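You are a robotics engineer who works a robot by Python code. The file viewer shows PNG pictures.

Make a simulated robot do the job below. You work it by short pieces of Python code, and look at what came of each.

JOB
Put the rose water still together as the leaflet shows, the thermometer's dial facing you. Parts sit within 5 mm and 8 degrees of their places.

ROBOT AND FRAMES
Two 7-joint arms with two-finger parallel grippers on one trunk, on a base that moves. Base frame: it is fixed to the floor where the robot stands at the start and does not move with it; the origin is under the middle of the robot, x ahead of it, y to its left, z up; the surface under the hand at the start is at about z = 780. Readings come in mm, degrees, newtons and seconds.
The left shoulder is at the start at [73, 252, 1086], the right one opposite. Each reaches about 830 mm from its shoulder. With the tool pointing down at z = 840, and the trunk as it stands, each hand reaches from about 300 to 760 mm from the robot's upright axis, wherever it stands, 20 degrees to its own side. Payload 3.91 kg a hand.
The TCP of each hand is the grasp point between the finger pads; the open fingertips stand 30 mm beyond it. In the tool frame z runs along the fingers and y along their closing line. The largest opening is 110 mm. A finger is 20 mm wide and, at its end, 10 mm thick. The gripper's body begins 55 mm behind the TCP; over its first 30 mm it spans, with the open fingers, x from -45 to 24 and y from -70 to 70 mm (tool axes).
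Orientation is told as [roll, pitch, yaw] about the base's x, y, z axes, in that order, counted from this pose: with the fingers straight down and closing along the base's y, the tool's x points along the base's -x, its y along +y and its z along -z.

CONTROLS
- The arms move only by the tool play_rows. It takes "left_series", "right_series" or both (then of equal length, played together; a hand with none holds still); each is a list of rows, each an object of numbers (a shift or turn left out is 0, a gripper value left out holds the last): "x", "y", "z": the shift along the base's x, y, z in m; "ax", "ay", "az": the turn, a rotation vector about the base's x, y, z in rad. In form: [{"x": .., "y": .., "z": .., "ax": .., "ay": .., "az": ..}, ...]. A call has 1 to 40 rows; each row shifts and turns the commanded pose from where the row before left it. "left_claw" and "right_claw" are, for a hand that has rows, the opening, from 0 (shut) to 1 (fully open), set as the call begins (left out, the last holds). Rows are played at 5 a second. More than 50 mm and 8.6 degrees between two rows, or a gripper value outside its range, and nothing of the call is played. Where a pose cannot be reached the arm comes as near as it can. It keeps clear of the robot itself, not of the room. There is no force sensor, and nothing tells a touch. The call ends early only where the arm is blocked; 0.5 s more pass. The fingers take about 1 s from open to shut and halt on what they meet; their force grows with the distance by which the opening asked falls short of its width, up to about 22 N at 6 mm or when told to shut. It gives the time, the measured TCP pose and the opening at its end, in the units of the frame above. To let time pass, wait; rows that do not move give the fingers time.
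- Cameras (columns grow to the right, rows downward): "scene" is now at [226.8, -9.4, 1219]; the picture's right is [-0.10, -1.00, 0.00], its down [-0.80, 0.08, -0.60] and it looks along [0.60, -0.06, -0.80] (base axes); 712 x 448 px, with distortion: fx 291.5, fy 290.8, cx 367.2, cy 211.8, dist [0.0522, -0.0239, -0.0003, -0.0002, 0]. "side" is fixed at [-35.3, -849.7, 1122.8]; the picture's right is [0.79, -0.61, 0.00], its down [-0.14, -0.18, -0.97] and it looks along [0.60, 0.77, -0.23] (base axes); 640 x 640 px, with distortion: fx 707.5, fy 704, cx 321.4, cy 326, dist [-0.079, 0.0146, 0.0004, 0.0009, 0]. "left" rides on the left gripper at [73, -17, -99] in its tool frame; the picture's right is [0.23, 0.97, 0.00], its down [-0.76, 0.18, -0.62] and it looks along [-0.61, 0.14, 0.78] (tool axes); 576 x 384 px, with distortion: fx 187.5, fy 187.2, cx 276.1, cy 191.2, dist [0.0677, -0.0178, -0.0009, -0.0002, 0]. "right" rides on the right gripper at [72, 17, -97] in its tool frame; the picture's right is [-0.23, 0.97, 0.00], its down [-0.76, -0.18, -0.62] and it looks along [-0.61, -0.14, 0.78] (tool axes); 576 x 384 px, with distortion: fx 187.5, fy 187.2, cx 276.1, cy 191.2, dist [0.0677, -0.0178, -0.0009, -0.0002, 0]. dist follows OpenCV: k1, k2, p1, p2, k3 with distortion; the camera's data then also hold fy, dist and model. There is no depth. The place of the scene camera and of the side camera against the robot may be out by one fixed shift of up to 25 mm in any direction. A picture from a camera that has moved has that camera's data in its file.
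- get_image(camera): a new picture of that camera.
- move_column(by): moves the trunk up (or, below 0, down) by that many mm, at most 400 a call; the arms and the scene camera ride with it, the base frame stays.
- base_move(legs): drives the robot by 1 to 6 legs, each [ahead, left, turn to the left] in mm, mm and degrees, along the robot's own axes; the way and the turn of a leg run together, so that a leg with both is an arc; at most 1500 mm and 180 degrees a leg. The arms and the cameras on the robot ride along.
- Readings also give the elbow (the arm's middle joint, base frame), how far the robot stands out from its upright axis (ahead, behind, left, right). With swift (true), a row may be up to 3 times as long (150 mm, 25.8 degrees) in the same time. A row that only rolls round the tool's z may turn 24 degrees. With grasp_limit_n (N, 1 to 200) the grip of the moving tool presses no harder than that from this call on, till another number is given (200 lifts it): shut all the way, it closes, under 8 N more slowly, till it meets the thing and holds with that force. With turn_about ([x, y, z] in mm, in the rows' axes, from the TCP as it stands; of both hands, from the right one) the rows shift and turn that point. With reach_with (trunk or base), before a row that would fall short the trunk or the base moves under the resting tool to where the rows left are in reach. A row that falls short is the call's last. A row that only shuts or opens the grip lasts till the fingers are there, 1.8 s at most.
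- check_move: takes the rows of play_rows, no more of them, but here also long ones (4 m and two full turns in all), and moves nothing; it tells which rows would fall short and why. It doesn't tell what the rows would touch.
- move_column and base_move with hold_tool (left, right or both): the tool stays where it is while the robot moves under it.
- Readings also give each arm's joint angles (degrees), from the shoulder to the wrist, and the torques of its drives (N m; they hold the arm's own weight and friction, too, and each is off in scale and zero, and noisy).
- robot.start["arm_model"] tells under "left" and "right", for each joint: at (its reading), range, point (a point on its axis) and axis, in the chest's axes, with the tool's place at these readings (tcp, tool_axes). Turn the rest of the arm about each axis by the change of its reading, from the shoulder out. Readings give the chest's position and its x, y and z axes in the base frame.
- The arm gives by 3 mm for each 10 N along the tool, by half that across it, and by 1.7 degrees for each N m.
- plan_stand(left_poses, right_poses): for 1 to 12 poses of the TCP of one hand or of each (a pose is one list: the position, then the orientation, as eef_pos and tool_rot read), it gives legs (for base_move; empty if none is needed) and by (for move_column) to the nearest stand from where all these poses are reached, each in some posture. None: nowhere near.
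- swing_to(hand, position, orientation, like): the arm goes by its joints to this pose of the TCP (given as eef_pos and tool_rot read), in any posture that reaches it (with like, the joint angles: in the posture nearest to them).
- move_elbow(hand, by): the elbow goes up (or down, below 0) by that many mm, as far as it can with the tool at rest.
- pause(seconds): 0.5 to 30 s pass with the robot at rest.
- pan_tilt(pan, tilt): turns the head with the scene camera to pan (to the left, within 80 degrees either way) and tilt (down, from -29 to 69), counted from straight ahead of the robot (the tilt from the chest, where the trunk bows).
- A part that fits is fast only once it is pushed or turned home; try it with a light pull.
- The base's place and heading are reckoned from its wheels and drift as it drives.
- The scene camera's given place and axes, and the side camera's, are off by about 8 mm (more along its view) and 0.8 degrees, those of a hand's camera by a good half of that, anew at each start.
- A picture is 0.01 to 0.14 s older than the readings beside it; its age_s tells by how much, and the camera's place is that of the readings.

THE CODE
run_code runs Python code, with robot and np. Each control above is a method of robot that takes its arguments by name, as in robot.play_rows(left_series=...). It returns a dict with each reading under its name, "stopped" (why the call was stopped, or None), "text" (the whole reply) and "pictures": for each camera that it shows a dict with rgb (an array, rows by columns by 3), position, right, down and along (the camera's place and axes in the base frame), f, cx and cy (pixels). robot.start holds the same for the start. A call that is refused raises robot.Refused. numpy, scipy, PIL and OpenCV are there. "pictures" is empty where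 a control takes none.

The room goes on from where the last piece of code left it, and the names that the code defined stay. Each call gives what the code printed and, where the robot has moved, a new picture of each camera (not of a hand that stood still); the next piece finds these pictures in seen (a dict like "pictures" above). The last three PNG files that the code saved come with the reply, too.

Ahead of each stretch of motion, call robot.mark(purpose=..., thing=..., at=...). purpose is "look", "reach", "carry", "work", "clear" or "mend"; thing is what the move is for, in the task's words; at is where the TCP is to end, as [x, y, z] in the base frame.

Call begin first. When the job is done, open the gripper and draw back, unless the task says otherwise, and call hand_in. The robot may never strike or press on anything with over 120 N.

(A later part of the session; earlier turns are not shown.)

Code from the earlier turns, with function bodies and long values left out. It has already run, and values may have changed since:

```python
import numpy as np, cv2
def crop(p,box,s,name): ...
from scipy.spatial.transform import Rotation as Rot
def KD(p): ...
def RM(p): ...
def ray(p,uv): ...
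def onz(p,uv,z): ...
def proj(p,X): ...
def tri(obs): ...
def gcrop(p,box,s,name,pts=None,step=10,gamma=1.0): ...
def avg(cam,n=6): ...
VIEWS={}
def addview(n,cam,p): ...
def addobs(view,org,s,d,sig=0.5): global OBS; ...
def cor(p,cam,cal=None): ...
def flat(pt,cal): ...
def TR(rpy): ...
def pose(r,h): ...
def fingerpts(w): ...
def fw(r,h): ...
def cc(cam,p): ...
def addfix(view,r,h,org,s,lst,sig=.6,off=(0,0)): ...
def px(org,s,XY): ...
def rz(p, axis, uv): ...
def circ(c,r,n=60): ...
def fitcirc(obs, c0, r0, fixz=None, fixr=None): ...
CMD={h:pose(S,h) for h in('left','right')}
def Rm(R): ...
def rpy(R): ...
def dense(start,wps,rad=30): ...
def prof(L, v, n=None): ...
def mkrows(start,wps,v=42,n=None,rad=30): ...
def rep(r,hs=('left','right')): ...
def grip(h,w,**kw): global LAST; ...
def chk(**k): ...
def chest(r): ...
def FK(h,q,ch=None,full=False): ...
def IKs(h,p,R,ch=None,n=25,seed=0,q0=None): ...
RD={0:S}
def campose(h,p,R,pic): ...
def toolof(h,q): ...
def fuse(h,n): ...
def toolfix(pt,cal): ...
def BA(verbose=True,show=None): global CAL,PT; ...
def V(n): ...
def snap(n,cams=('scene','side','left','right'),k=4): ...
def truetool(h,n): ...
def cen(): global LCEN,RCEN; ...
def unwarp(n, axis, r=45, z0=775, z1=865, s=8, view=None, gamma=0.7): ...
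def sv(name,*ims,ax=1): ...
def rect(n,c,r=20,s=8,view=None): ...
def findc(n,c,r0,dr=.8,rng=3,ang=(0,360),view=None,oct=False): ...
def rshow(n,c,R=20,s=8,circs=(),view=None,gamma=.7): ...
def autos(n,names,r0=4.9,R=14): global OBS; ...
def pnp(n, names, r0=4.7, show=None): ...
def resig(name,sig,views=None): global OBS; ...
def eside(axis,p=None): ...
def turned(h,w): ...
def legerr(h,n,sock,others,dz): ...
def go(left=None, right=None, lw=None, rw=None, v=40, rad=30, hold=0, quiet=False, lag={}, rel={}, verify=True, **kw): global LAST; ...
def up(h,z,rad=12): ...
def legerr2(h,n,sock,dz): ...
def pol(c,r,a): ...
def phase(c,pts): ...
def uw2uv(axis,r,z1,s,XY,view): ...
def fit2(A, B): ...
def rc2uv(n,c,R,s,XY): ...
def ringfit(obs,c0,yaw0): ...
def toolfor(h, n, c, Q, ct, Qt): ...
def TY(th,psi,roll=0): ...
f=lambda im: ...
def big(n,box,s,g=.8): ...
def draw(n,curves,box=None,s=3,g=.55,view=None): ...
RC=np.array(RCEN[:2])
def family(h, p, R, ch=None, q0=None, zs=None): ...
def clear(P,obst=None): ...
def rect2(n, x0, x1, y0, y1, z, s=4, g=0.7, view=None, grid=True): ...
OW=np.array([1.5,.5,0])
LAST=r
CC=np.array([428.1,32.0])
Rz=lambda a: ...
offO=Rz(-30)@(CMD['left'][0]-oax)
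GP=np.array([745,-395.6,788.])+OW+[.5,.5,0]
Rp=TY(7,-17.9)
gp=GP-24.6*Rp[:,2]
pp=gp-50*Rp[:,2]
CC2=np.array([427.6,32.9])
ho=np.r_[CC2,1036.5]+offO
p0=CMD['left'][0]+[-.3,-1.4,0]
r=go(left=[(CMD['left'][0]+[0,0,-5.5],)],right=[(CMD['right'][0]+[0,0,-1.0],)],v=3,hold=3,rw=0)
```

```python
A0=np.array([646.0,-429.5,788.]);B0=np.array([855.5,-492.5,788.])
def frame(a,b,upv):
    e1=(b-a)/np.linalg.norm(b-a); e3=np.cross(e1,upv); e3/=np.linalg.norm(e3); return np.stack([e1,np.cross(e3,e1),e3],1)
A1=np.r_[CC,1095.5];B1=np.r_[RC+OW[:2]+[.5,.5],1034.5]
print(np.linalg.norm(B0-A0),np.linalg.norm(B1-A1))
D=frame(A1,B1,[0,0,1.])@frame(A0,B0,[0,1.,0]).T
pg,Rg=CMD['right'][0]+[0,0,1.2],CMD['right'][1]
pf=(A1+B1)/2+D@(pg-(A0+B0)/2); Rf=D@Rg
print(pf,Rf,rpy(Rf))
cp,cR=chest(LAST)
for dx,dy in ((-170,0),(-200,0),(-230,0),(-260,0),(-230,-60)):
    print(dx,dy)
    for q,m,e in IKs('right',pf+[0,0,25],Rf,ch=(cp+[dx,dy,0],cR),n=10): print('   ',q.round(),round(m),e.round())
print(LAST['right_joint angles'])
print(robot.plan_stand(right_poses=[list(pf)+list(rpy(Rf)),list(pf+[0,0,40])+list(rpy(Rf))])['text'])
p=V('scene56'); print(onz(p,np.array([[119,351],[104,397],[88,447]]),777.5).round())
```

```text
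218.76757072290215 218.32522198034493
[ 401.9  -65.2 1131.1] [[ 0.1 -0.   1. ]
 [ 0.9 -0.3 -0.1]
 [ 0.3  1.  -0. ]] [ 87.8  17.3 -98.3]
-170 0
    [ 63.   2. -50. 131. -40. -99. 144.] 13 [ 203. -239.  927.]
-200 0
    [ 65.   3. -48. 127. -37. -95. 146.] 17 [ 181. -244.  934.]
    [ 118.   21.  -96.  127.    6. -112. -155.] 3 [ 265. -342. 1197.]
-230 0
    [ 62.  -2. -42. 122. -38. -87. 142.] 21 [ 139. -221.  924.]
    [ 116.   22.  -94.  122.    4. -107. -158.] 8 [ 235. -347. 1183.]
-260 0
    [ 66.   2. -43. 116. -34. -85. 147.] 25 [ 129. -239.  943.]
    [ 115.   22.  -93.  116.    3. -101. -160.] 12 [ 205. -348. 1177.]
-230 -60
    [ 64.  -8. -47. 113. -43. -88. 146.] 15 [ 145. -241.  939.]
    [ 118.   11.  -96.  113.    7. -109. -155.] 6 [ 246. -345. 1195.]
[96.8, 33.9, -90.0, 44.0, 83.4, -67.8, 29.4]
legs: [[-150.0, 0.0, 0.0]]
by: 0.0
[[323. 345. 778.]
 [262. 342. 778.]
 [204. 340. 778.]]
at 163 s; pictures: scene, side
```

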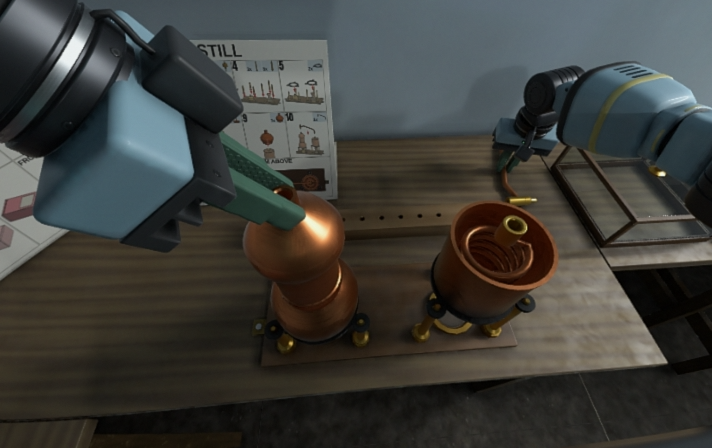

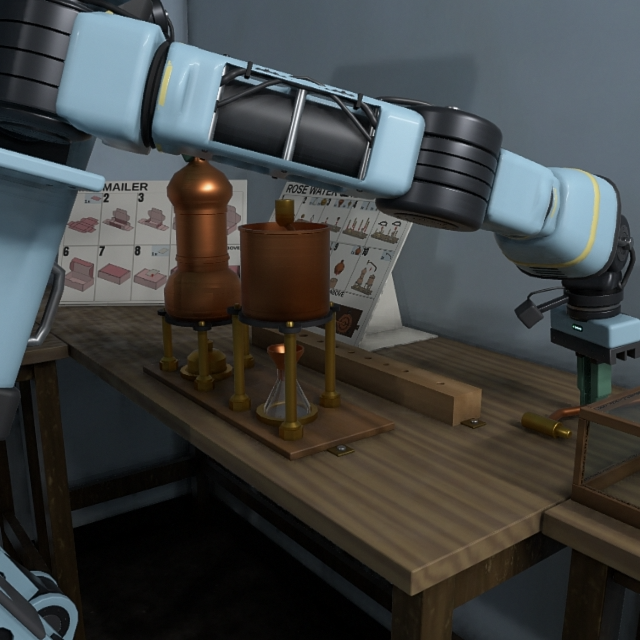

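```python
p=V('scene52'); print(onz(p,np.array([[245,401],[245,413]]),0).round())
sv('a.png',big('right61',(300,0,576,260),4,.5))
sv('b.png',big('left65',(0,0,260,260),4,.5))
print(V('right61')['position'],V('left65')['position'])
print(min(RD[n]['stands out'][2] for n in RD),min(RD[n]['stands out'][3] for n in RD))
```

```text
[[310. 390.   0.]
 [274. 384.   0.]]
[ 375.9  -96.2 1169.9] [ 368.6  147.1 1195.6]
309.0 316.0
at 163 s; pictures: a.png, b.png
```

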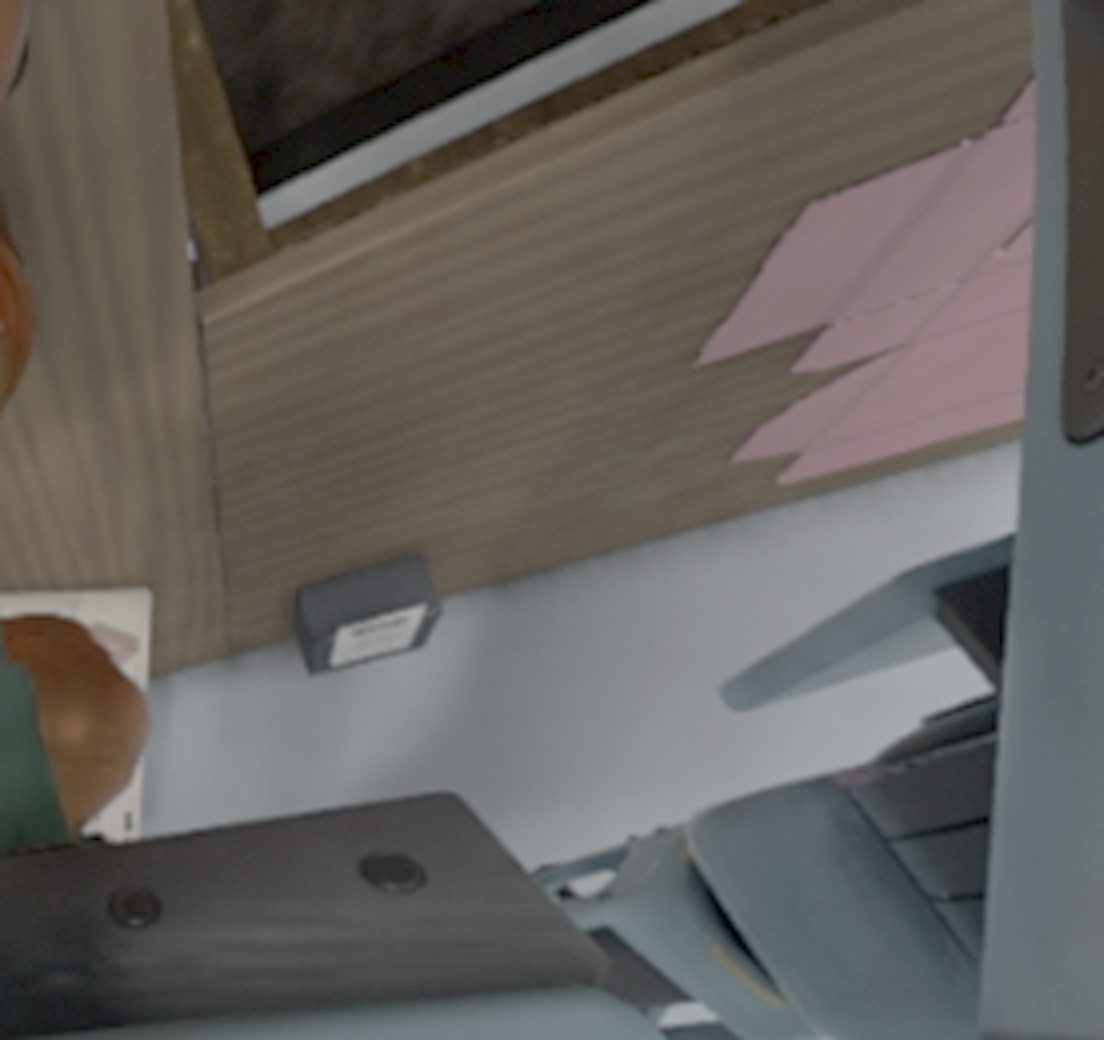

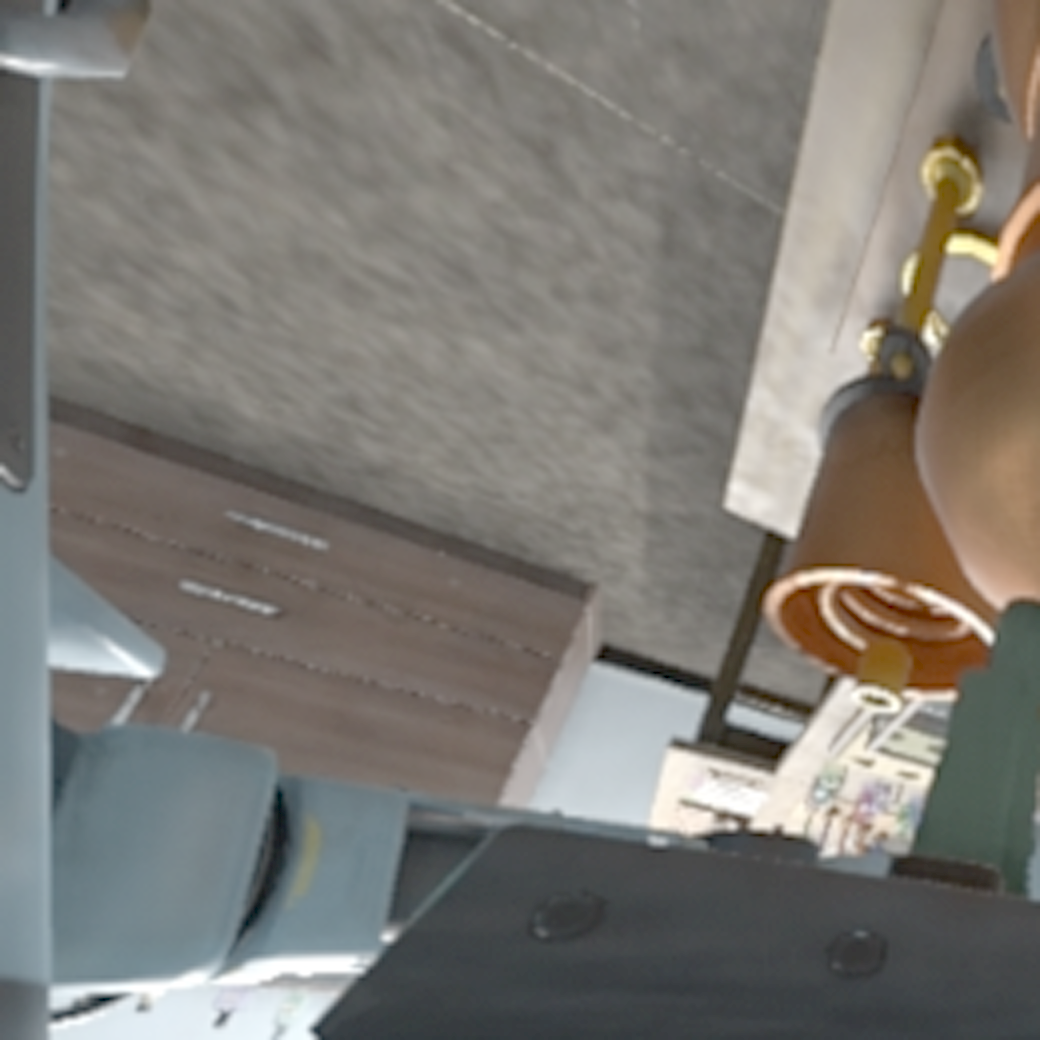

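```python
TH=np.array([606,92,840.4])
sv('a.png',*[rect2(n,570,640,55,130,z,5) for n,z in (('left24',840.4),('left41',840.4),('left66',840.4),('right57',840.4))])
sv('b.png',*[unwarp(n,TH+(OW if k else 0),30,805,870,6) for n,k in (('left56',0),('left57',1),('scene58',1),('right61',1))])
BS=np.array([270.,0,0])
Rt=TY(45,-90.8); gt=TH+OW-22*Rt[:,2]; ptm=gt-50*Rt[:,2]
print('L pick',chk(left=[(CMD['left'][0]+[0,20,45],None,15),([520,150,1130],TY(38,-80)),(ptm+[0,0,40],Rt),(ptm,Rt),(gt,Rt)]))
tf=np.r_[CC,1183]-22*Rt[:,2]
print('L place',chk(left=[(CMD['left'][0]+[0,20,45],None,15),([600,170,1200],Rt),(tf+BS+[0,0,50],Rt),(tf+BS,Rt)]))
for b in (240,270,300):
    BS=np.array([b,0,0.])
    print(b,'R',chk(right=[up('right',930,30),([690,-330,1130],Rot.from_rotvec(.45*Rot.from_matrix(D).as_rotvec()).as_matrix()@Rg),(pf+BS+[0,0,70],Rf),(pf+BS,Rf)]))
```

```text
L pick 14 rows: every row is in reach
L place 14 rows: every row is in reach
240 R 23 rows: every row is in reach
270 R 23 rows: every row is in reach
300 R 23 rows: every row is in reach
at 163 s; pictures: scene, side, a.png, b.png
```

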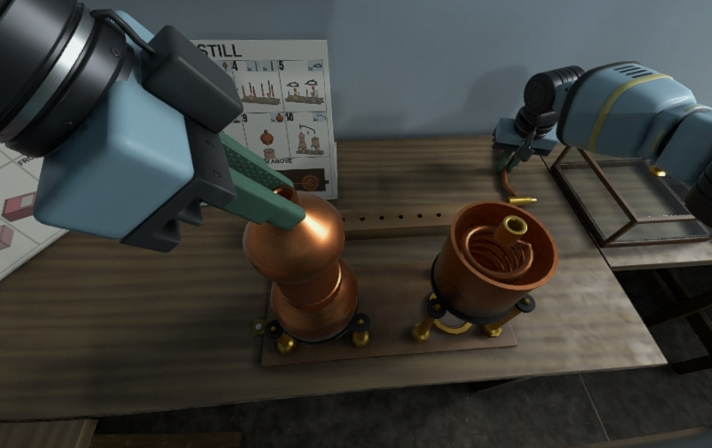

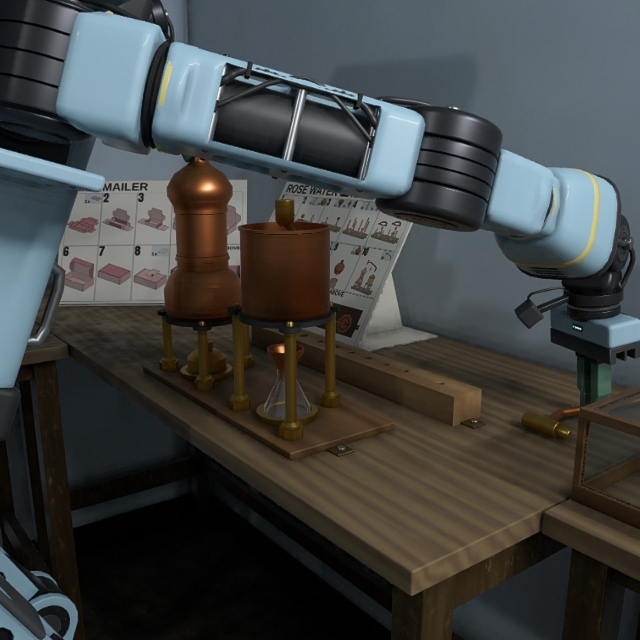

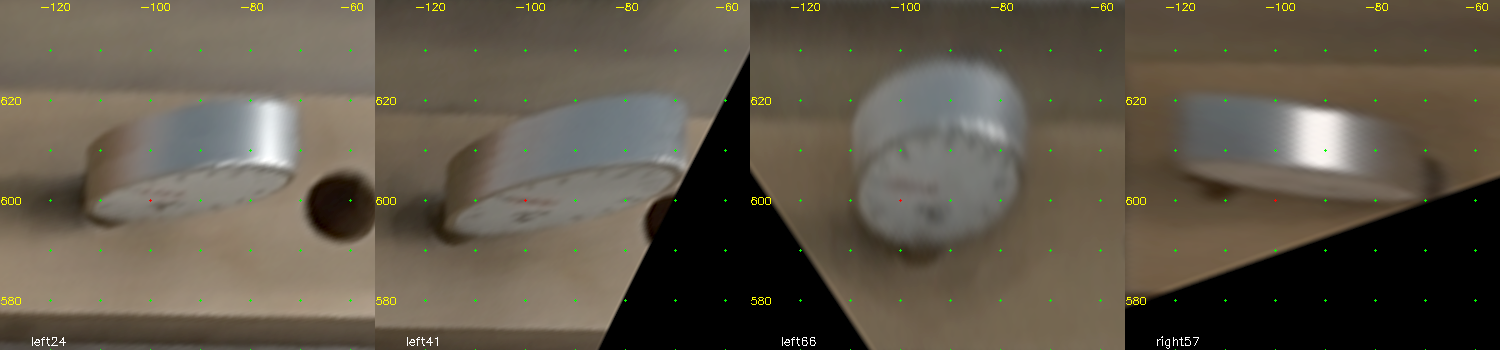

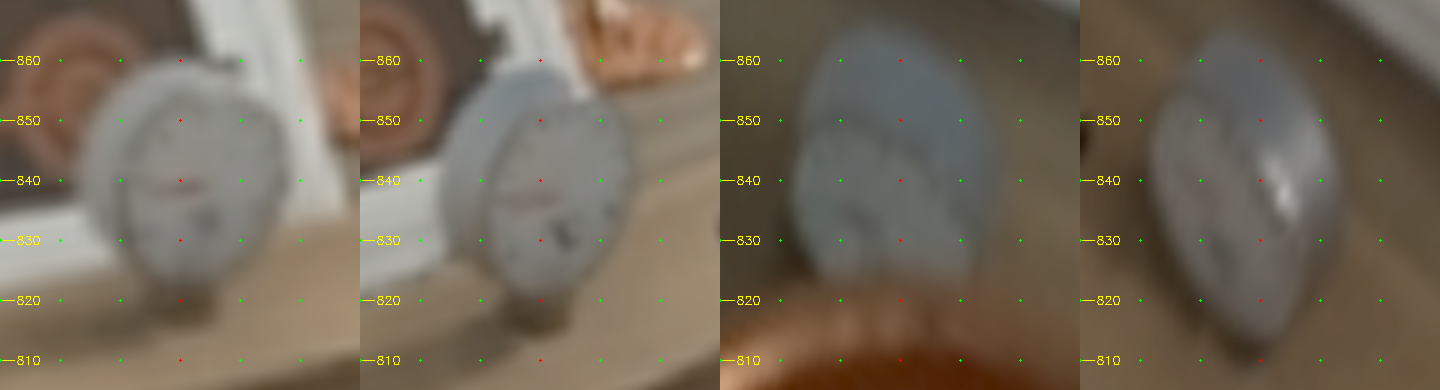

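```python
p=V('scene56'); s0=V('side0')
print('pink BR',onz(p,np.array([[139,160]]),778).round(),'pink BL',onz(s0,np.array([[54,304]]),778).round())
print('pink TR',tri([(p,np.array([5,23.])),(s0,np.array([247,179.]))]))
TH=np.array([608.3,92.5,839.5]); Rt=TY(45,-90.8); gt=TH-22*Rt[:,2]; ptm=gt-50*Rt[:,2]
for pp_ in (ptm,gt):
    for q,P,e in family('left',pp_,Rt,zs=(1080,1120,1160)): print(q.round(),P[3].round(),P[5].round(),round(e,1))
```

```text
pink BR [[748. 460. 778.]] pink BL [[415. 717. 778.]]
pink TR (array([ 835. ,  570.3, 1042.9]), [array([ 0. , -0.9]), array([-0.4,  0.5])])
[ 91.  46. -83.  92. 114. -53. -61.] [ 379.  473. 1080.] [ 611.  278. 1025.] 0.0
[ 103.   46. -100.   92.  125.  -46.  -67.] [ 391.  473. 1120.] [ 611.  278. 1025.] 0.0
[ 114.   43. -117.   92.  139.  -39.  -76.] [ 404.  463. 1160.] [ 611.  278. 1025.] 0.0
[ 94.  41. -93.  89. 116. -45. -63.] [ 400.  449. 1080.] [610. 242. 989.] 0.0
[ 105.   39. -109.   89.  130.  -38.  -70.] [ 415.  442. 1120.] [610. 242. 989.] 0.0
[ 114.   35. -125.   89.  150.  -31.  -83.] [ 430.  426. 1160.] [610. 242. 989.] 0.0
at 163 s; pictures: none, as the robot has not moved
```

```python
robot.mark(purpose='reach',thing='thermometer',at=list(gt))
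r=go(left=[(CMD['left'][0]+[0,20,50],None,15),([520,160,1130],TY(38,-80)),(ptm+[0,0,45],Rt),(ptm,Rt)],lw=38,rel={'left':6},
     right=[(CMD['right'][0]+[0,0,25],None,5),(CMD['right'][0]+[-15,5,125],)],v=40,hold=1)
snap(68)
sv('a.png',unwarp('left68',TH,30,805,875,8),unwarp('side68',CC-OW[:2],30,1055,1125,8,view=V('side0')),unwarp('scene68',CC,30,1065,1135,8))
print(np.abs(VIEWS['right68'][1]['rgb'].astype(float)).mean())
sv('b.png',big('right67',(90,0,330,230),3),big('right68',(90,0,330,230),3))
```

```text
left pos [609.2 143.3 891.1] rot [  0.1 -45.2 -90.5] w 38.4 | err [ 0.2 -0.1  0.7] [-0.2 -0.1  0.4] | q [ 86.  46. -75.  93. 109. -57. -59.]
right pos [ 730.7 -389.6  936.6] rot [  0.   -7.  -17.5] w 10.3 | err [1.6 0.3 0.2] [-0.  -0.   0.4] | q [110.  43. -91.  63.  85. -80.  38.]
64.34333556375385
at 167 s; pictures: scene, right, left, side, a.png, b.png
```

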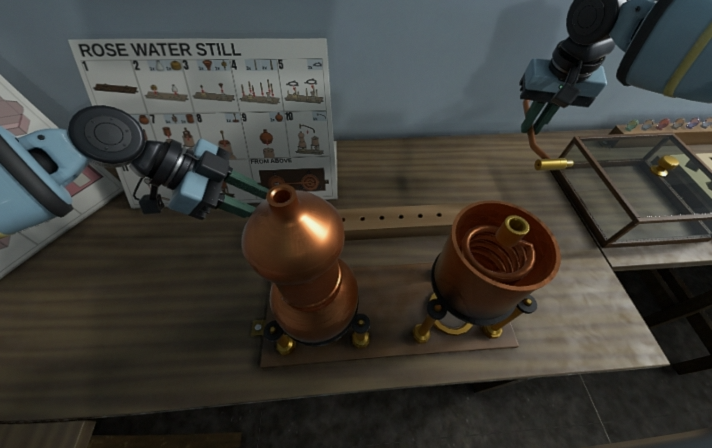

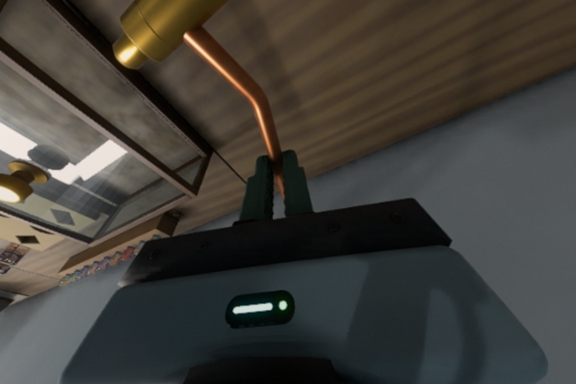

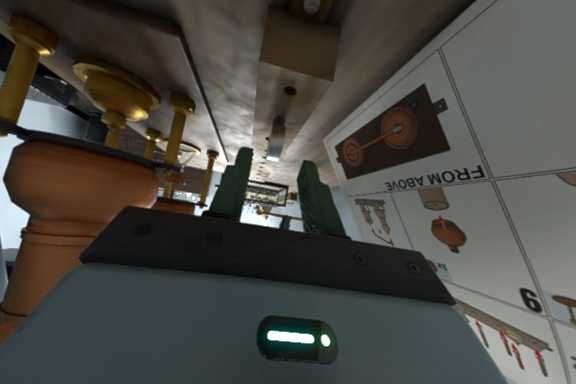

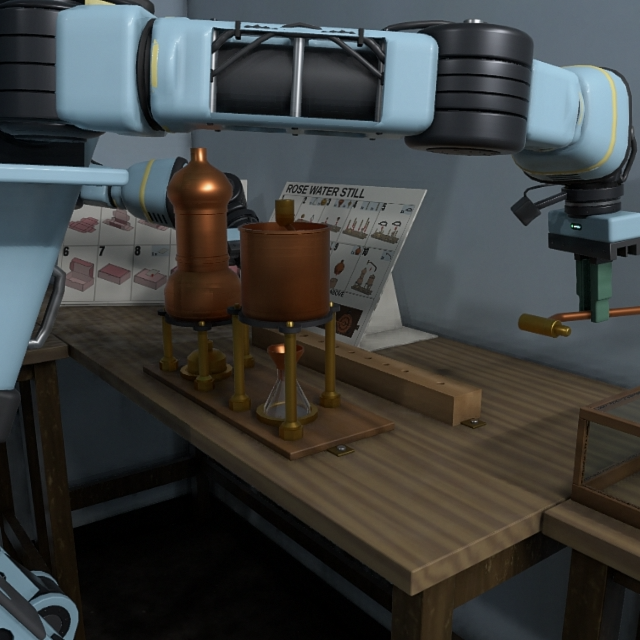

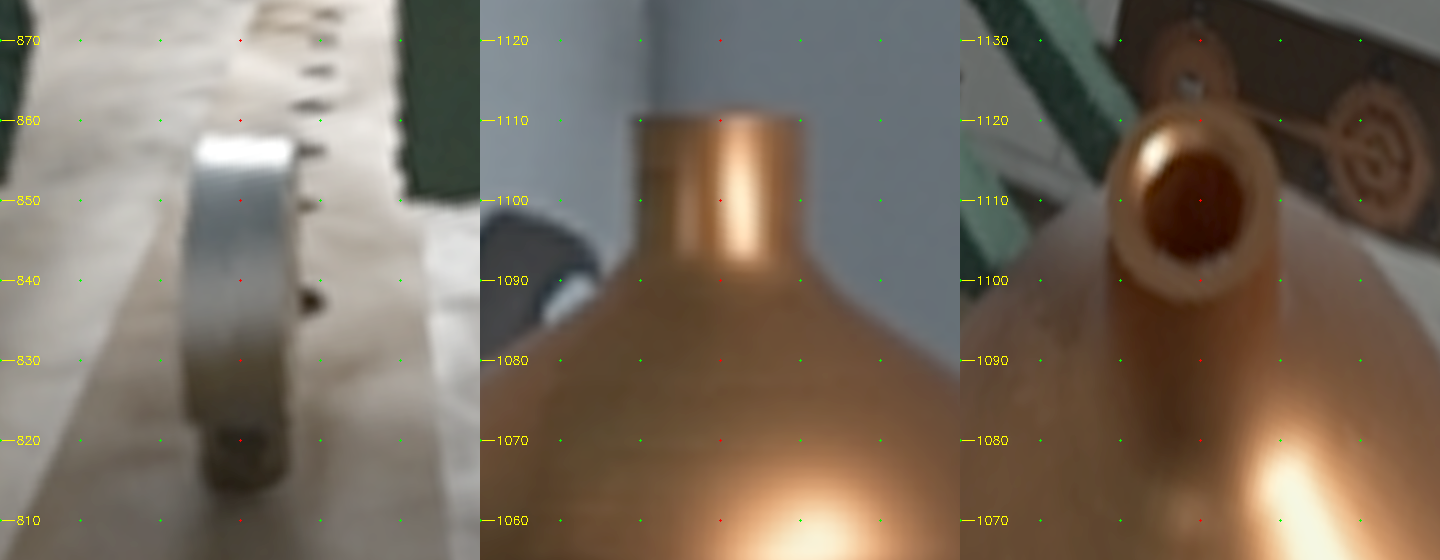

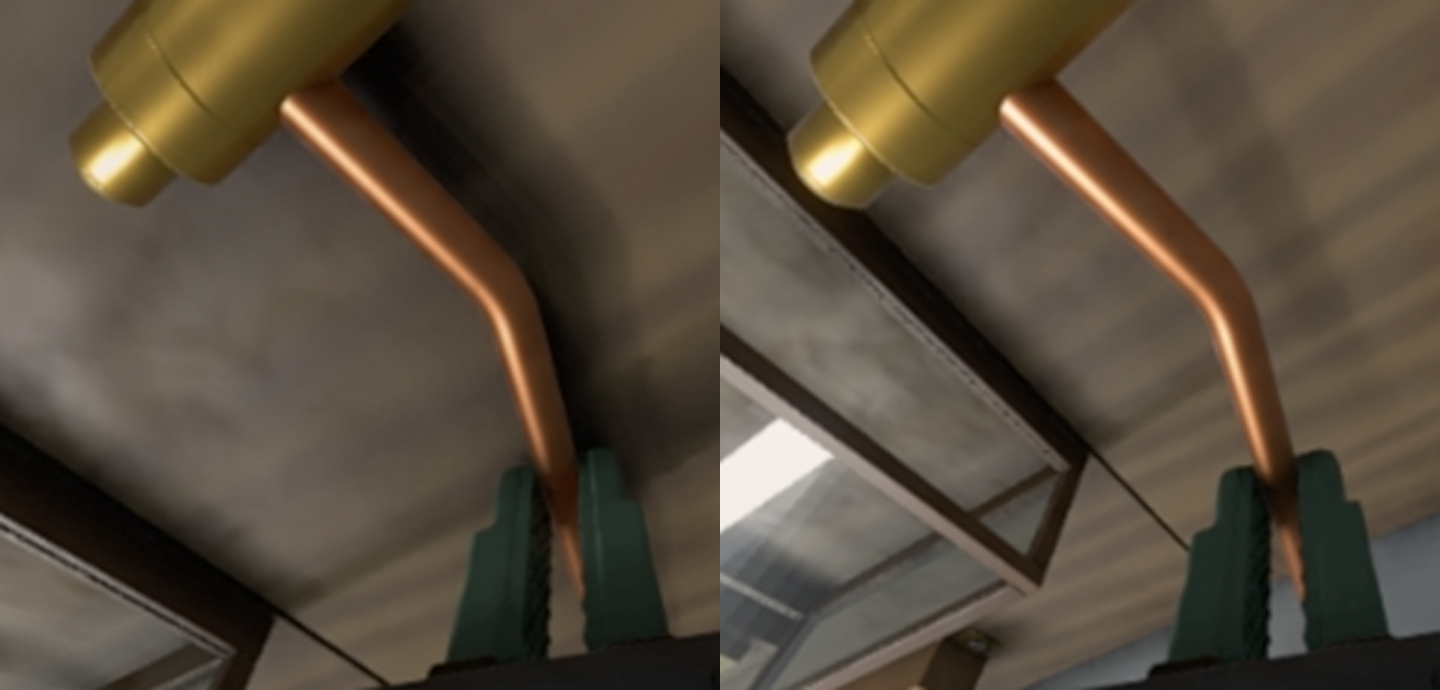

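```python
r=go(left=[(gt+[-.2,0,-.6],Rt)],v=16,hold=1)
snap(69,('left',))
r=grip('left',0)
snap(70,('left',))
sv('a.png',unwarp('left69',TH,35,805,875,8),unwarp('left70',TH,35,805,875,8))
```

```text
left pos [607.3 108.2 855.5] rot [  0.1 -45.1 -90.5] w 38.4 | err [-1.   0.1  1. ] [-0.1 -0.1  0.4] | q [ 84.  41. -78.  90. 105. -52. -58.]
left pos [607.4 108.3 855.5] rot [  0.1 -45.1 -90.5] w 11.2 | err [-0.9  0.2  1. ] [-0.1 -0.1  0.4] | q [ 84.  41. -78.  90. 105. -52. -58.]
at 170 s; pictures: scene, left, side, a.png
```

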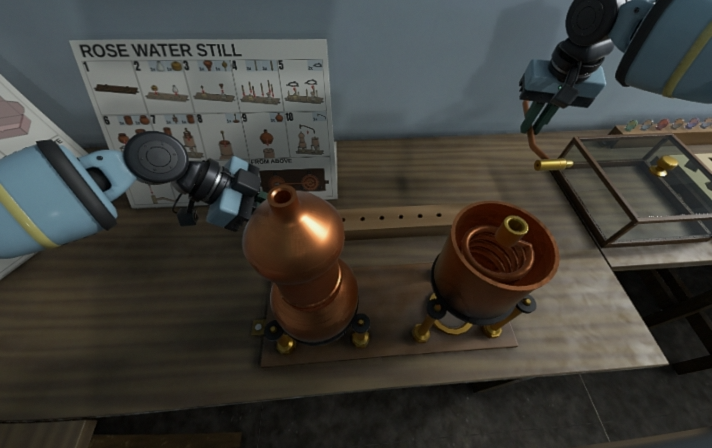

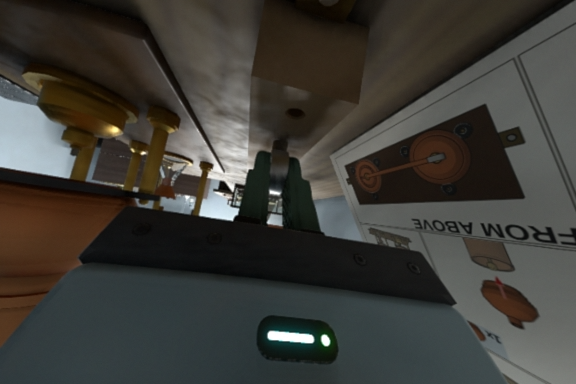

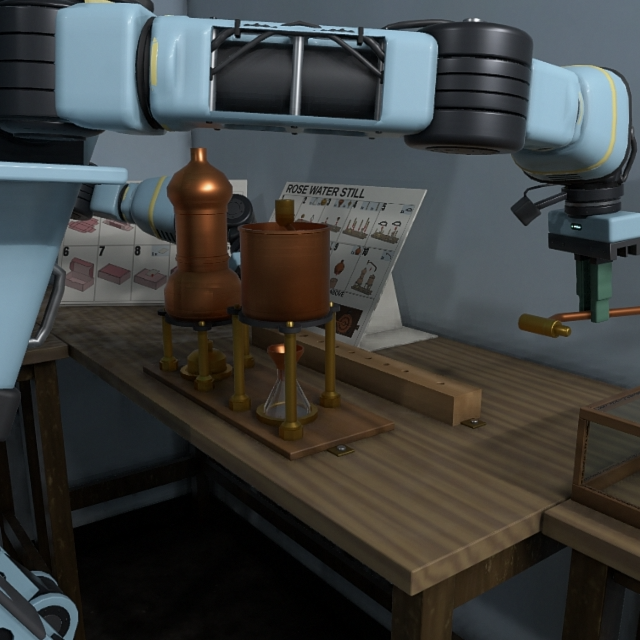

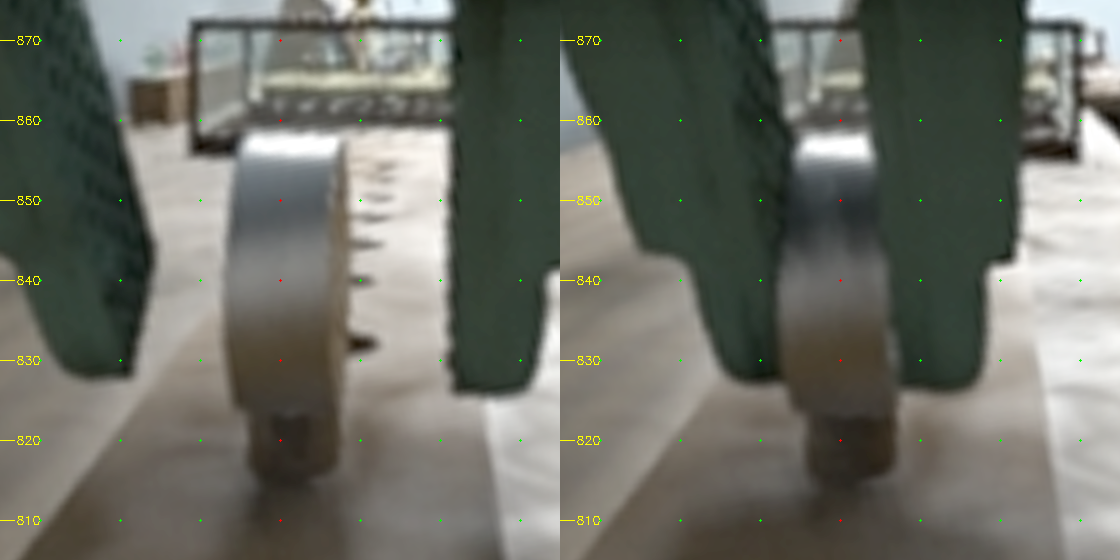

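```python
BS=np.array([270.,0,0])
A1=np.r_[CC,1094.5]
D=frame(A1,B1,[0,0,1.])@frame(A0,B0,[0,1.,0]).T
pf=(A1+B1)/2+D@(pg-(A0+B0)/2); Rf=D@Rg
robot.mark(purpose='carry',thing='swan-neck pipe',at=list(pf))
r=go(left=[up('left',905,8),([612,150,1100],),([668,185,1215],)],right=[([700,-335,1110],Rot.from_rotvec(.42*Rot.from_matrix(D).as_rotvec()).as_matrix()@Rg),(pf+BS+[0,0,62],Rf)],v=30,hold=1)
print(r['right_elbow'],r['left_elbow'])
snap(71)
sv('a.png',big('left70',(330,90,540,220),6)[::-1,::-1])
```

```text
left pos [ 667.7  184.9 1216.4] rot [  0.1 -45.1 -90.5] w 11.2 | err [-0.3 -0.1  1.4] [-0.1 -0.1  0.4] | q [119.  38. -65.  71. 122. -90. -49.]
right pos [ 673.9  -65.  1194.4] rot [ 88.1  16.6 -98. ] w 10.3 | err [ 2.  -0.1  1.9] [-0.4 -0.2  0.2] | q [ 89.  14. -59. 114. -16. -97. 166.]
[452.5, -307.8, 1048.5] [420.8, 440.7, 1207.7]
at 175 s; pictures: scene, right, left, side, a.png
```

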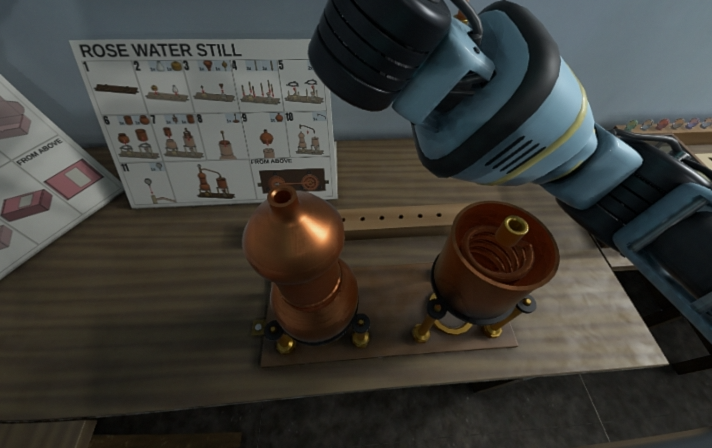

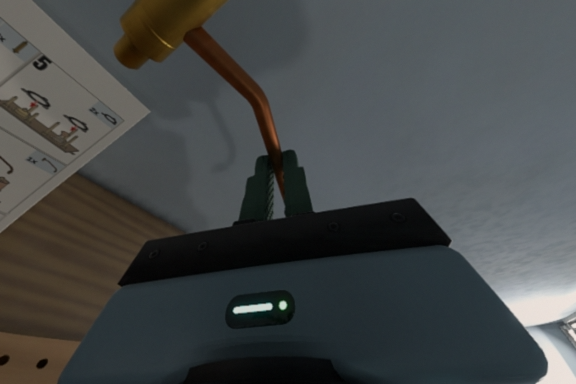

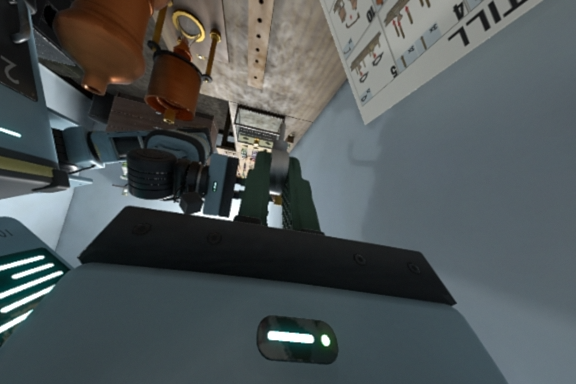

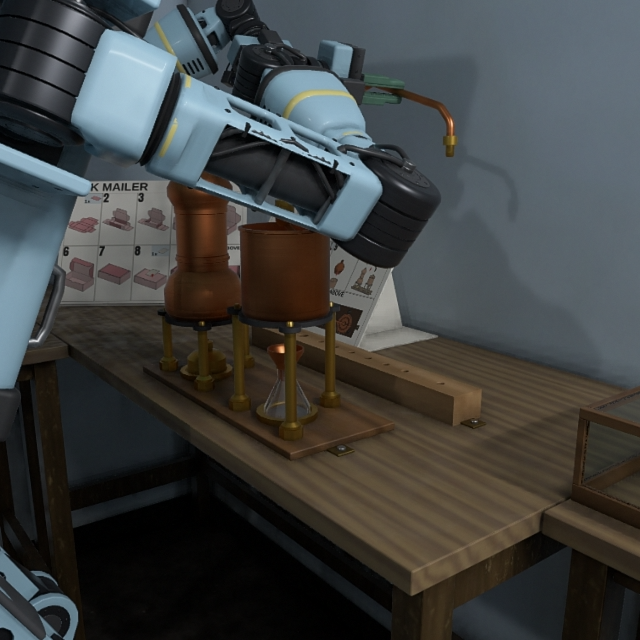

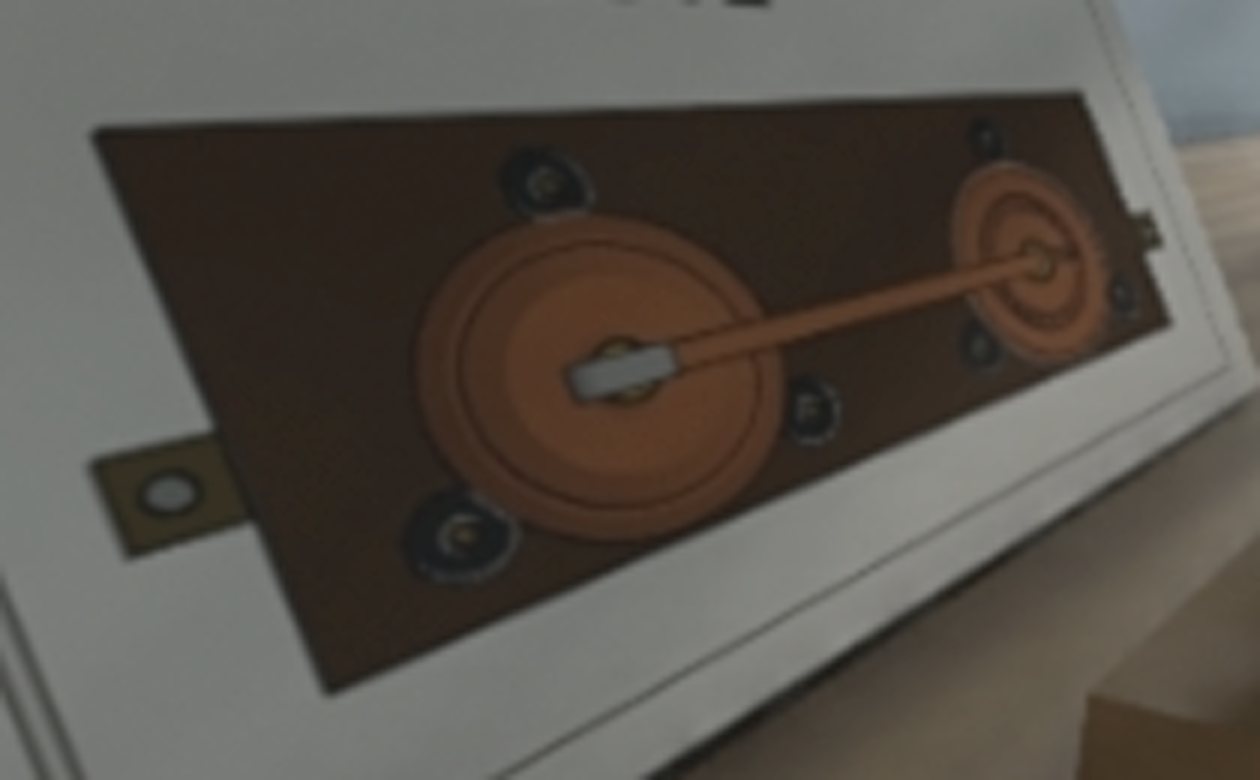

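```python
q=np.array(LAST['right_joint angles']); P=FK('right',q,None,True)[2]; print(P.round(), LAST['right_joint torques'])
OB2=[(RC+OW[:2],54,1020),(RC+OW[:2],10,1051),(CC,45,1060),(CC,11,1111)]
for dx in (0,-20,-40,-60,-100,-150,-200,-270): print(dx,clear(P+[dx,0,0],OB2))
sv('a.png',big('scene70',(400,160,600,350),4),big('scene71',(400,160,600,350),4))
sv('b.png',big('left71',(50,40,260,240),5))
sv('c.png',big('side70',(220,180,350,450),3),big('side71',(220,180,350,450),3)) if 'side70' in VIEWS else sv('c.png',big('side68',(220,180,350,450),3),big('side71',(220,180,350,450),3))
```

```text
[[ 146. -183. 1171.]
 [ 146. -253. 1171.]
 [ 234. -277. 1131.]
 [ 452. -310. 1050.]
 [ 482. -222. 1094.]
 [ 484.  -42. 1200.]
 [ 538.  -49. 1198.]] [23.25, -1.73, 9.95, 2.25, -0.68, 0.42, 0.02]
0 [ 67.  68. 142. 121.]
-20 [ 64.  61. 139. 114.]
-40 [ 64.  58. 137. 110.]
-60 [ 66.  61. 137. 109.]
-100 [ 77.  80. 142. 117.]
-150 [102. 118. 157. 141.]
-200 [138. 162. 182. 175.]
-270 [198. 228. 229. 233.]
Traceback (most recent call last):
  File "code112", line 4, in <module>
    sv('a.png',big('scene70',(400,160,600,350),4),big('scene71',(400,160,600,350),4))
               ~~~^^^^^^^^^^^^^^^^^^^^^^^^^^^^^^^
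  File "code83", line 2, in big
    im=VIEWS[n][1]['rgb'][box[1]:box[3],box[0]:box[2]]
       ~~~~~^^^
KeyError: 'scene70'
at 175 s; pictures: none, as the robot has not moved
```

```python
sv('a.png',big('scene68',(400,160,600,350),4),big('scene71',(400,160,600,350),4))
sv('b.png',big('left71',(50,40,260,240),5))
sv('c.png',big('side68',(220,180,350,450),3),big('side71',(220,180,350,450),3))
a=cv2.cvtColor(VIEWS['side68'][1]['rgb'],cv2.COLOR_RGB2GRAY).astype(np.float32);b=cv2.cvtColor(VIEWS['side71'][1]['rgb'],cv2.COLOR_RGB2GRAY).astype(np.float32)
def shift(a,b,box):
    M=np.eye(2,3,dtype=np.float32); x0,y0,x1,y1=box
    cc,M=cv2.findTransformECC(a[y0:y1,x0:x1],b[y0:y1,x0:x1],M,cv2.MOTION_TRANSLATION,(3,100,1e-6),None,1); return round(cc,3),M[:,2].round(2)
print(shift(a,b,(235,270,340,335)),shift(a,b,(160,230,238,330)))
a=cv2.cvtColor(VIEWS['scene68'][1]['rgb'],cv2.COLOR_RGB2GRAY).astype(np.float32);b=cv2.cvtColor(VIEWS['scene71'][1]['rgb'],cv2.COLOR_RGB2GRAY).astype(np.float32)
print(shift(a,b,(490,208,540,255)),shift(a,b,(425,230,560,345)),shift(a,b,(240,225,375,370)),shift(a,b,(100,90,300,100+20)))
```

```text
(0.935, array([-0. , -0.1], dtype=float32)) (0.76, array([-0.6,  0.4], dtype=float32))
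(0.919, array([-0.6,  0.3], dtype=float32)) (0.96, array([-0.5, -0.1], dtype=float32)) (0.971, array([0., 0.], dtype=float32)) (0.797, array([0.4, 0.5], dtype=float32))
at 175 s; pictures: a.png, b.png, c.png
```

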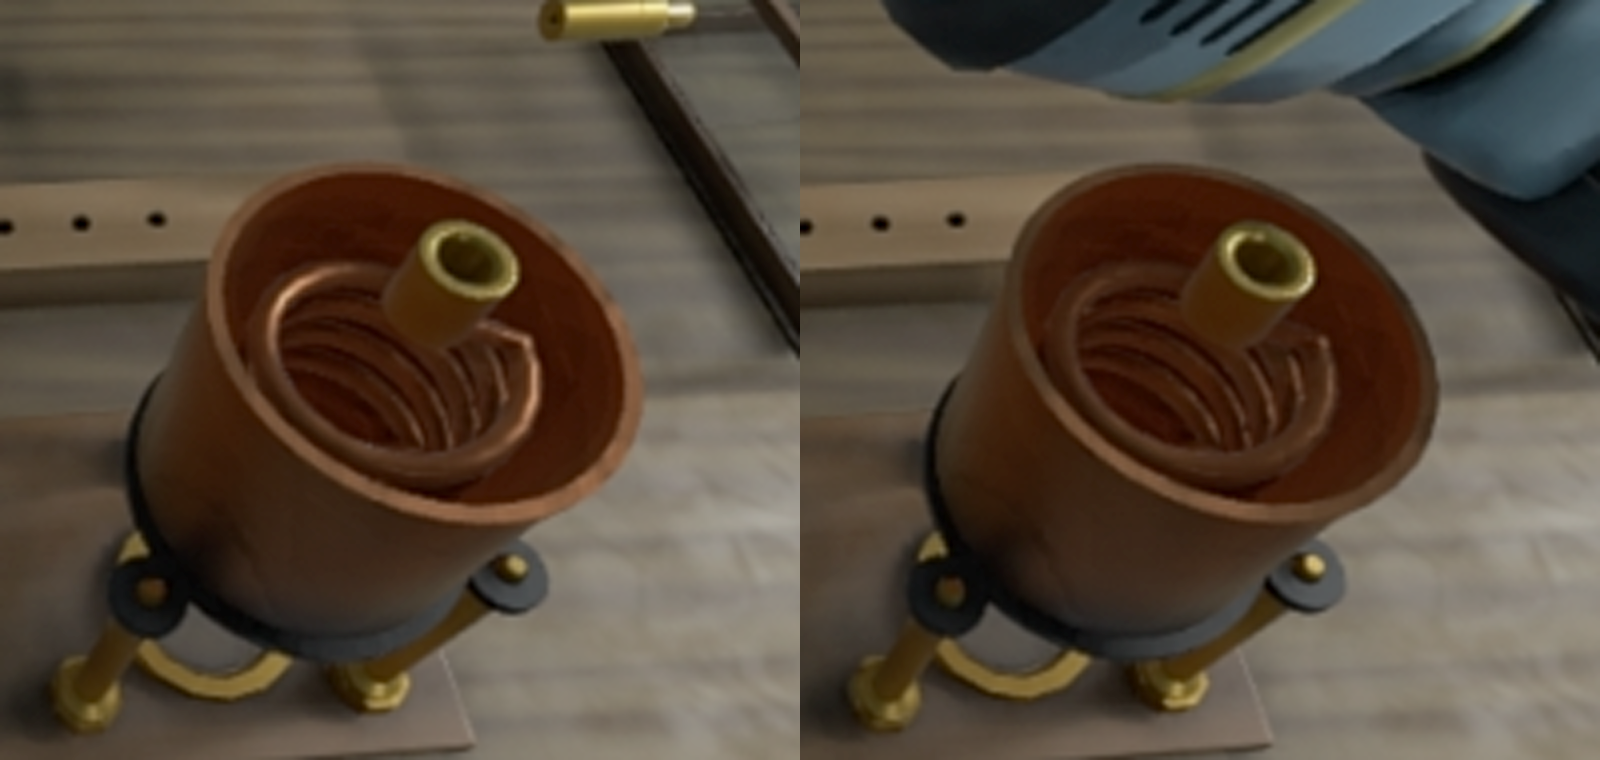

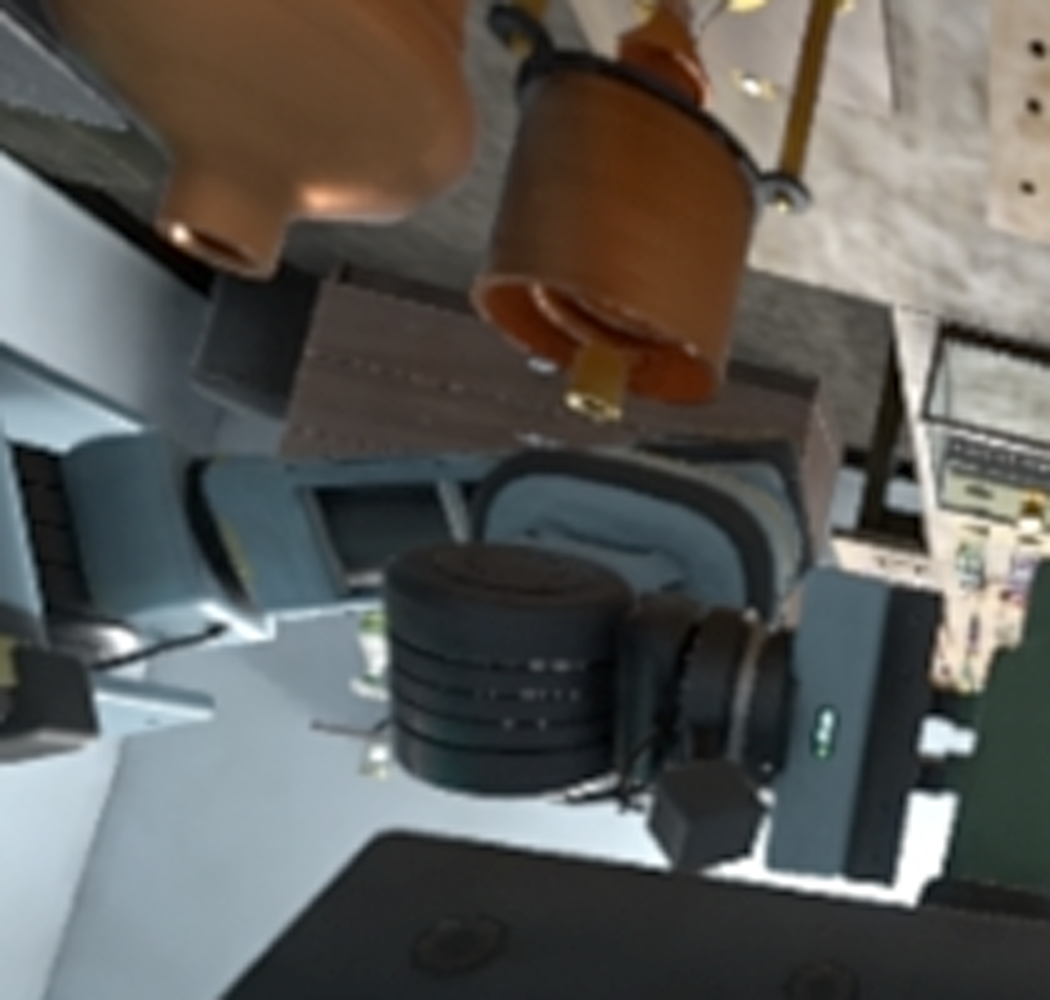

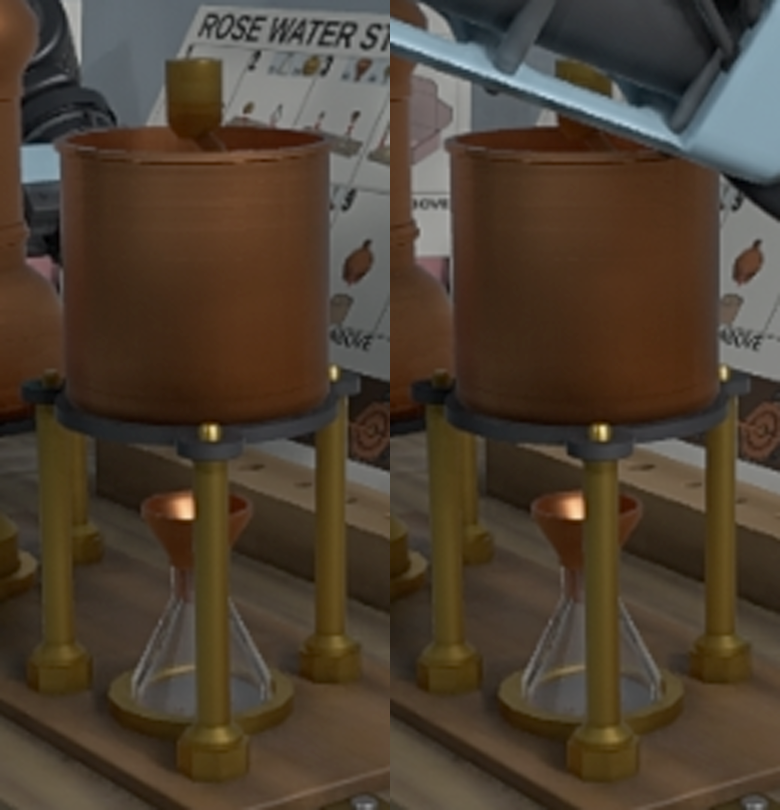

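```python
cp,cR=chest(LAST)
cR2=Rot.from_euler('y',-6.5,degrees=True).as_matrix()@cR; cp2=cp+[-19,0,61]
print('raised, now')
for q,P,e in family('right',CMD['right'][0]+[0,0,60],Rf,ch=(cp2,cR2),zs=(1080,1110,1140)):
    print(q.round(),P[3].round(),round(e,1),np.min([clear(P+[dx,0,0],OB2) for dx in range(0,-280,-10)],0))
for b in (240,260):
  print('final',b)
  for q,P,e in family('right',pf,Rf,ch=(cp2-[b,0,0],cR2),zs=(980,1020,1060,1100)): print(q.round(),P[3].round(),round(e,1),clear(P,OB2))
  for q,P,e in family('left',tf+[0,0,35],Rt,ch=(cp2-[b,0,0],cR2),zs=(1200,1260)): print('  L',q.round(),P[3].round(),round(e,1))
```

```text
raised, now
[ 76.   9. -52. 110. -22. -91. 159.] [ 422. -283. 1080.] 0.0 [ 79.  80. 176. 156.]
[ 82.  13. -58. 110. -16. -94. 166.] [ 433. -305. 1110.] 0.0 [114. 109. 187. 159.]
[ 87.  16. -64. 110. -12. -95. 172.] [ 440. -319. 1135.] 0.0 [140. 130. 193. 160.]
final 240
[ 54.   9. -51. 114. -39. -81. 161.] [ 103. -281.  980.] 0.0 [210. 245. 197. 217.]
[ 64.  15. -62. 114. -33. -88. 171.] [ 137. -315. 1020.] 0.0 [202. 236. 197. 217.]
[ 65.  16. -63. 114. -32. -89. 172.] [ 139. -317. 1024.] 0.0 [201. 235. 197. 217.]
[ 65.  16. -63. 114. -32. -89. 172.] [ 139. -317. 1024.] 0.0 [201. 235. 197. 217.]
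  L [ 97.  16. -42.  68.  94. -94. -40.] [ 212.  321. 1200.] 0.0
  L [110.  24. -69.  68. 116. -79. -44.] [ 202.  359. 1260.] 0.0
final 260
[ 54.   7. -48. 110. -39. -77. 160.] [  84. -271.  980.] 0.0 [216. 250. 197. 217.]
[ 64.  14. -60. 110. -32. -84. 171.] [ 118. -309. 1020.] 0.0 [208. 242. 197. 217.]
[ 65.  15. -61. 110. -32. -85. 172.] [ 121. -312. 1025.] 0.0 [208. 241. 197. 217.]
[ 65.  15. -61. 110. -32. -85. 172.] [ 122. -312. 1025.] 0.0 [208. 241. 197. 217.]
  L [ 97.  10. -35.  60.  86. -98. -45.] [ 197.  294. 1200.] 0.0
  L [109.  20. -67.  60. 114. -82. -48.] [ 188.  340. 1260.] 0.0
at 175 s; pictures: none, as the robot has not moved
```

```python
r=robot.move_column(by=60); LAST=r; print(r['text'])
q=np.array(LAST['right_joint angles']); P=FK('right',q,None,True)[2]
print(np.min([clear(P+[dx,0,0],OB2) for dx in range(0,-280,-10)],0))
```

```text
time_s: 177.3
left_eef_pos: [664.1, 185.6, 1255.4]
left_tool_rot: [1.8, -45.2, -91.8]
left_grip_width: 11.2
left_joint angles: [106.1, 32.3, -46.3, 68.1, 108.0, -99.2, -46.9]
left_joint torques: [20.23, 3.05, 4.94, 4.93, 0.43, 0.63, -0.01]
left_elbow: [427.0, 412.0, 1212.3]
right_eef_pos: [670.8, -72.5, 1237.7]
right_tool_rot: [89.3, 16.9, -98.2]
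right_grip_width: 10.3
right_joint angles: [77.9, 9.1, -49.7, 112.1, -22.6, -91.6, 156.5]
right_joint torques: [23.07, -1.4, 8.01, 3.56, -0.64, 0.72, 0.04]
right_elbow: [426.8, -280.6, 1047.8]
trunk travel left (down, up): [-460.0, 54.0]
robot x, y, heading: [87.8, 0.0, 0.1]
stands out: [629.0, 280.0, 490.0, 354.0]
chest position: [114.5, -0.0, 1210.5]
chest axes: [[0.9456, 0.0011, -0.3255], [-0.001, 1.0, 0.0003], [0.3255, 0.0, 0.9456]]
head pan, tilt: [-5.6, 53.0]
stopped: the arm was blocked; the commanded pose is now the measured one
[ 54.  57. 160. 141.]
at 177 s; pictures: scene, right, left, side
```

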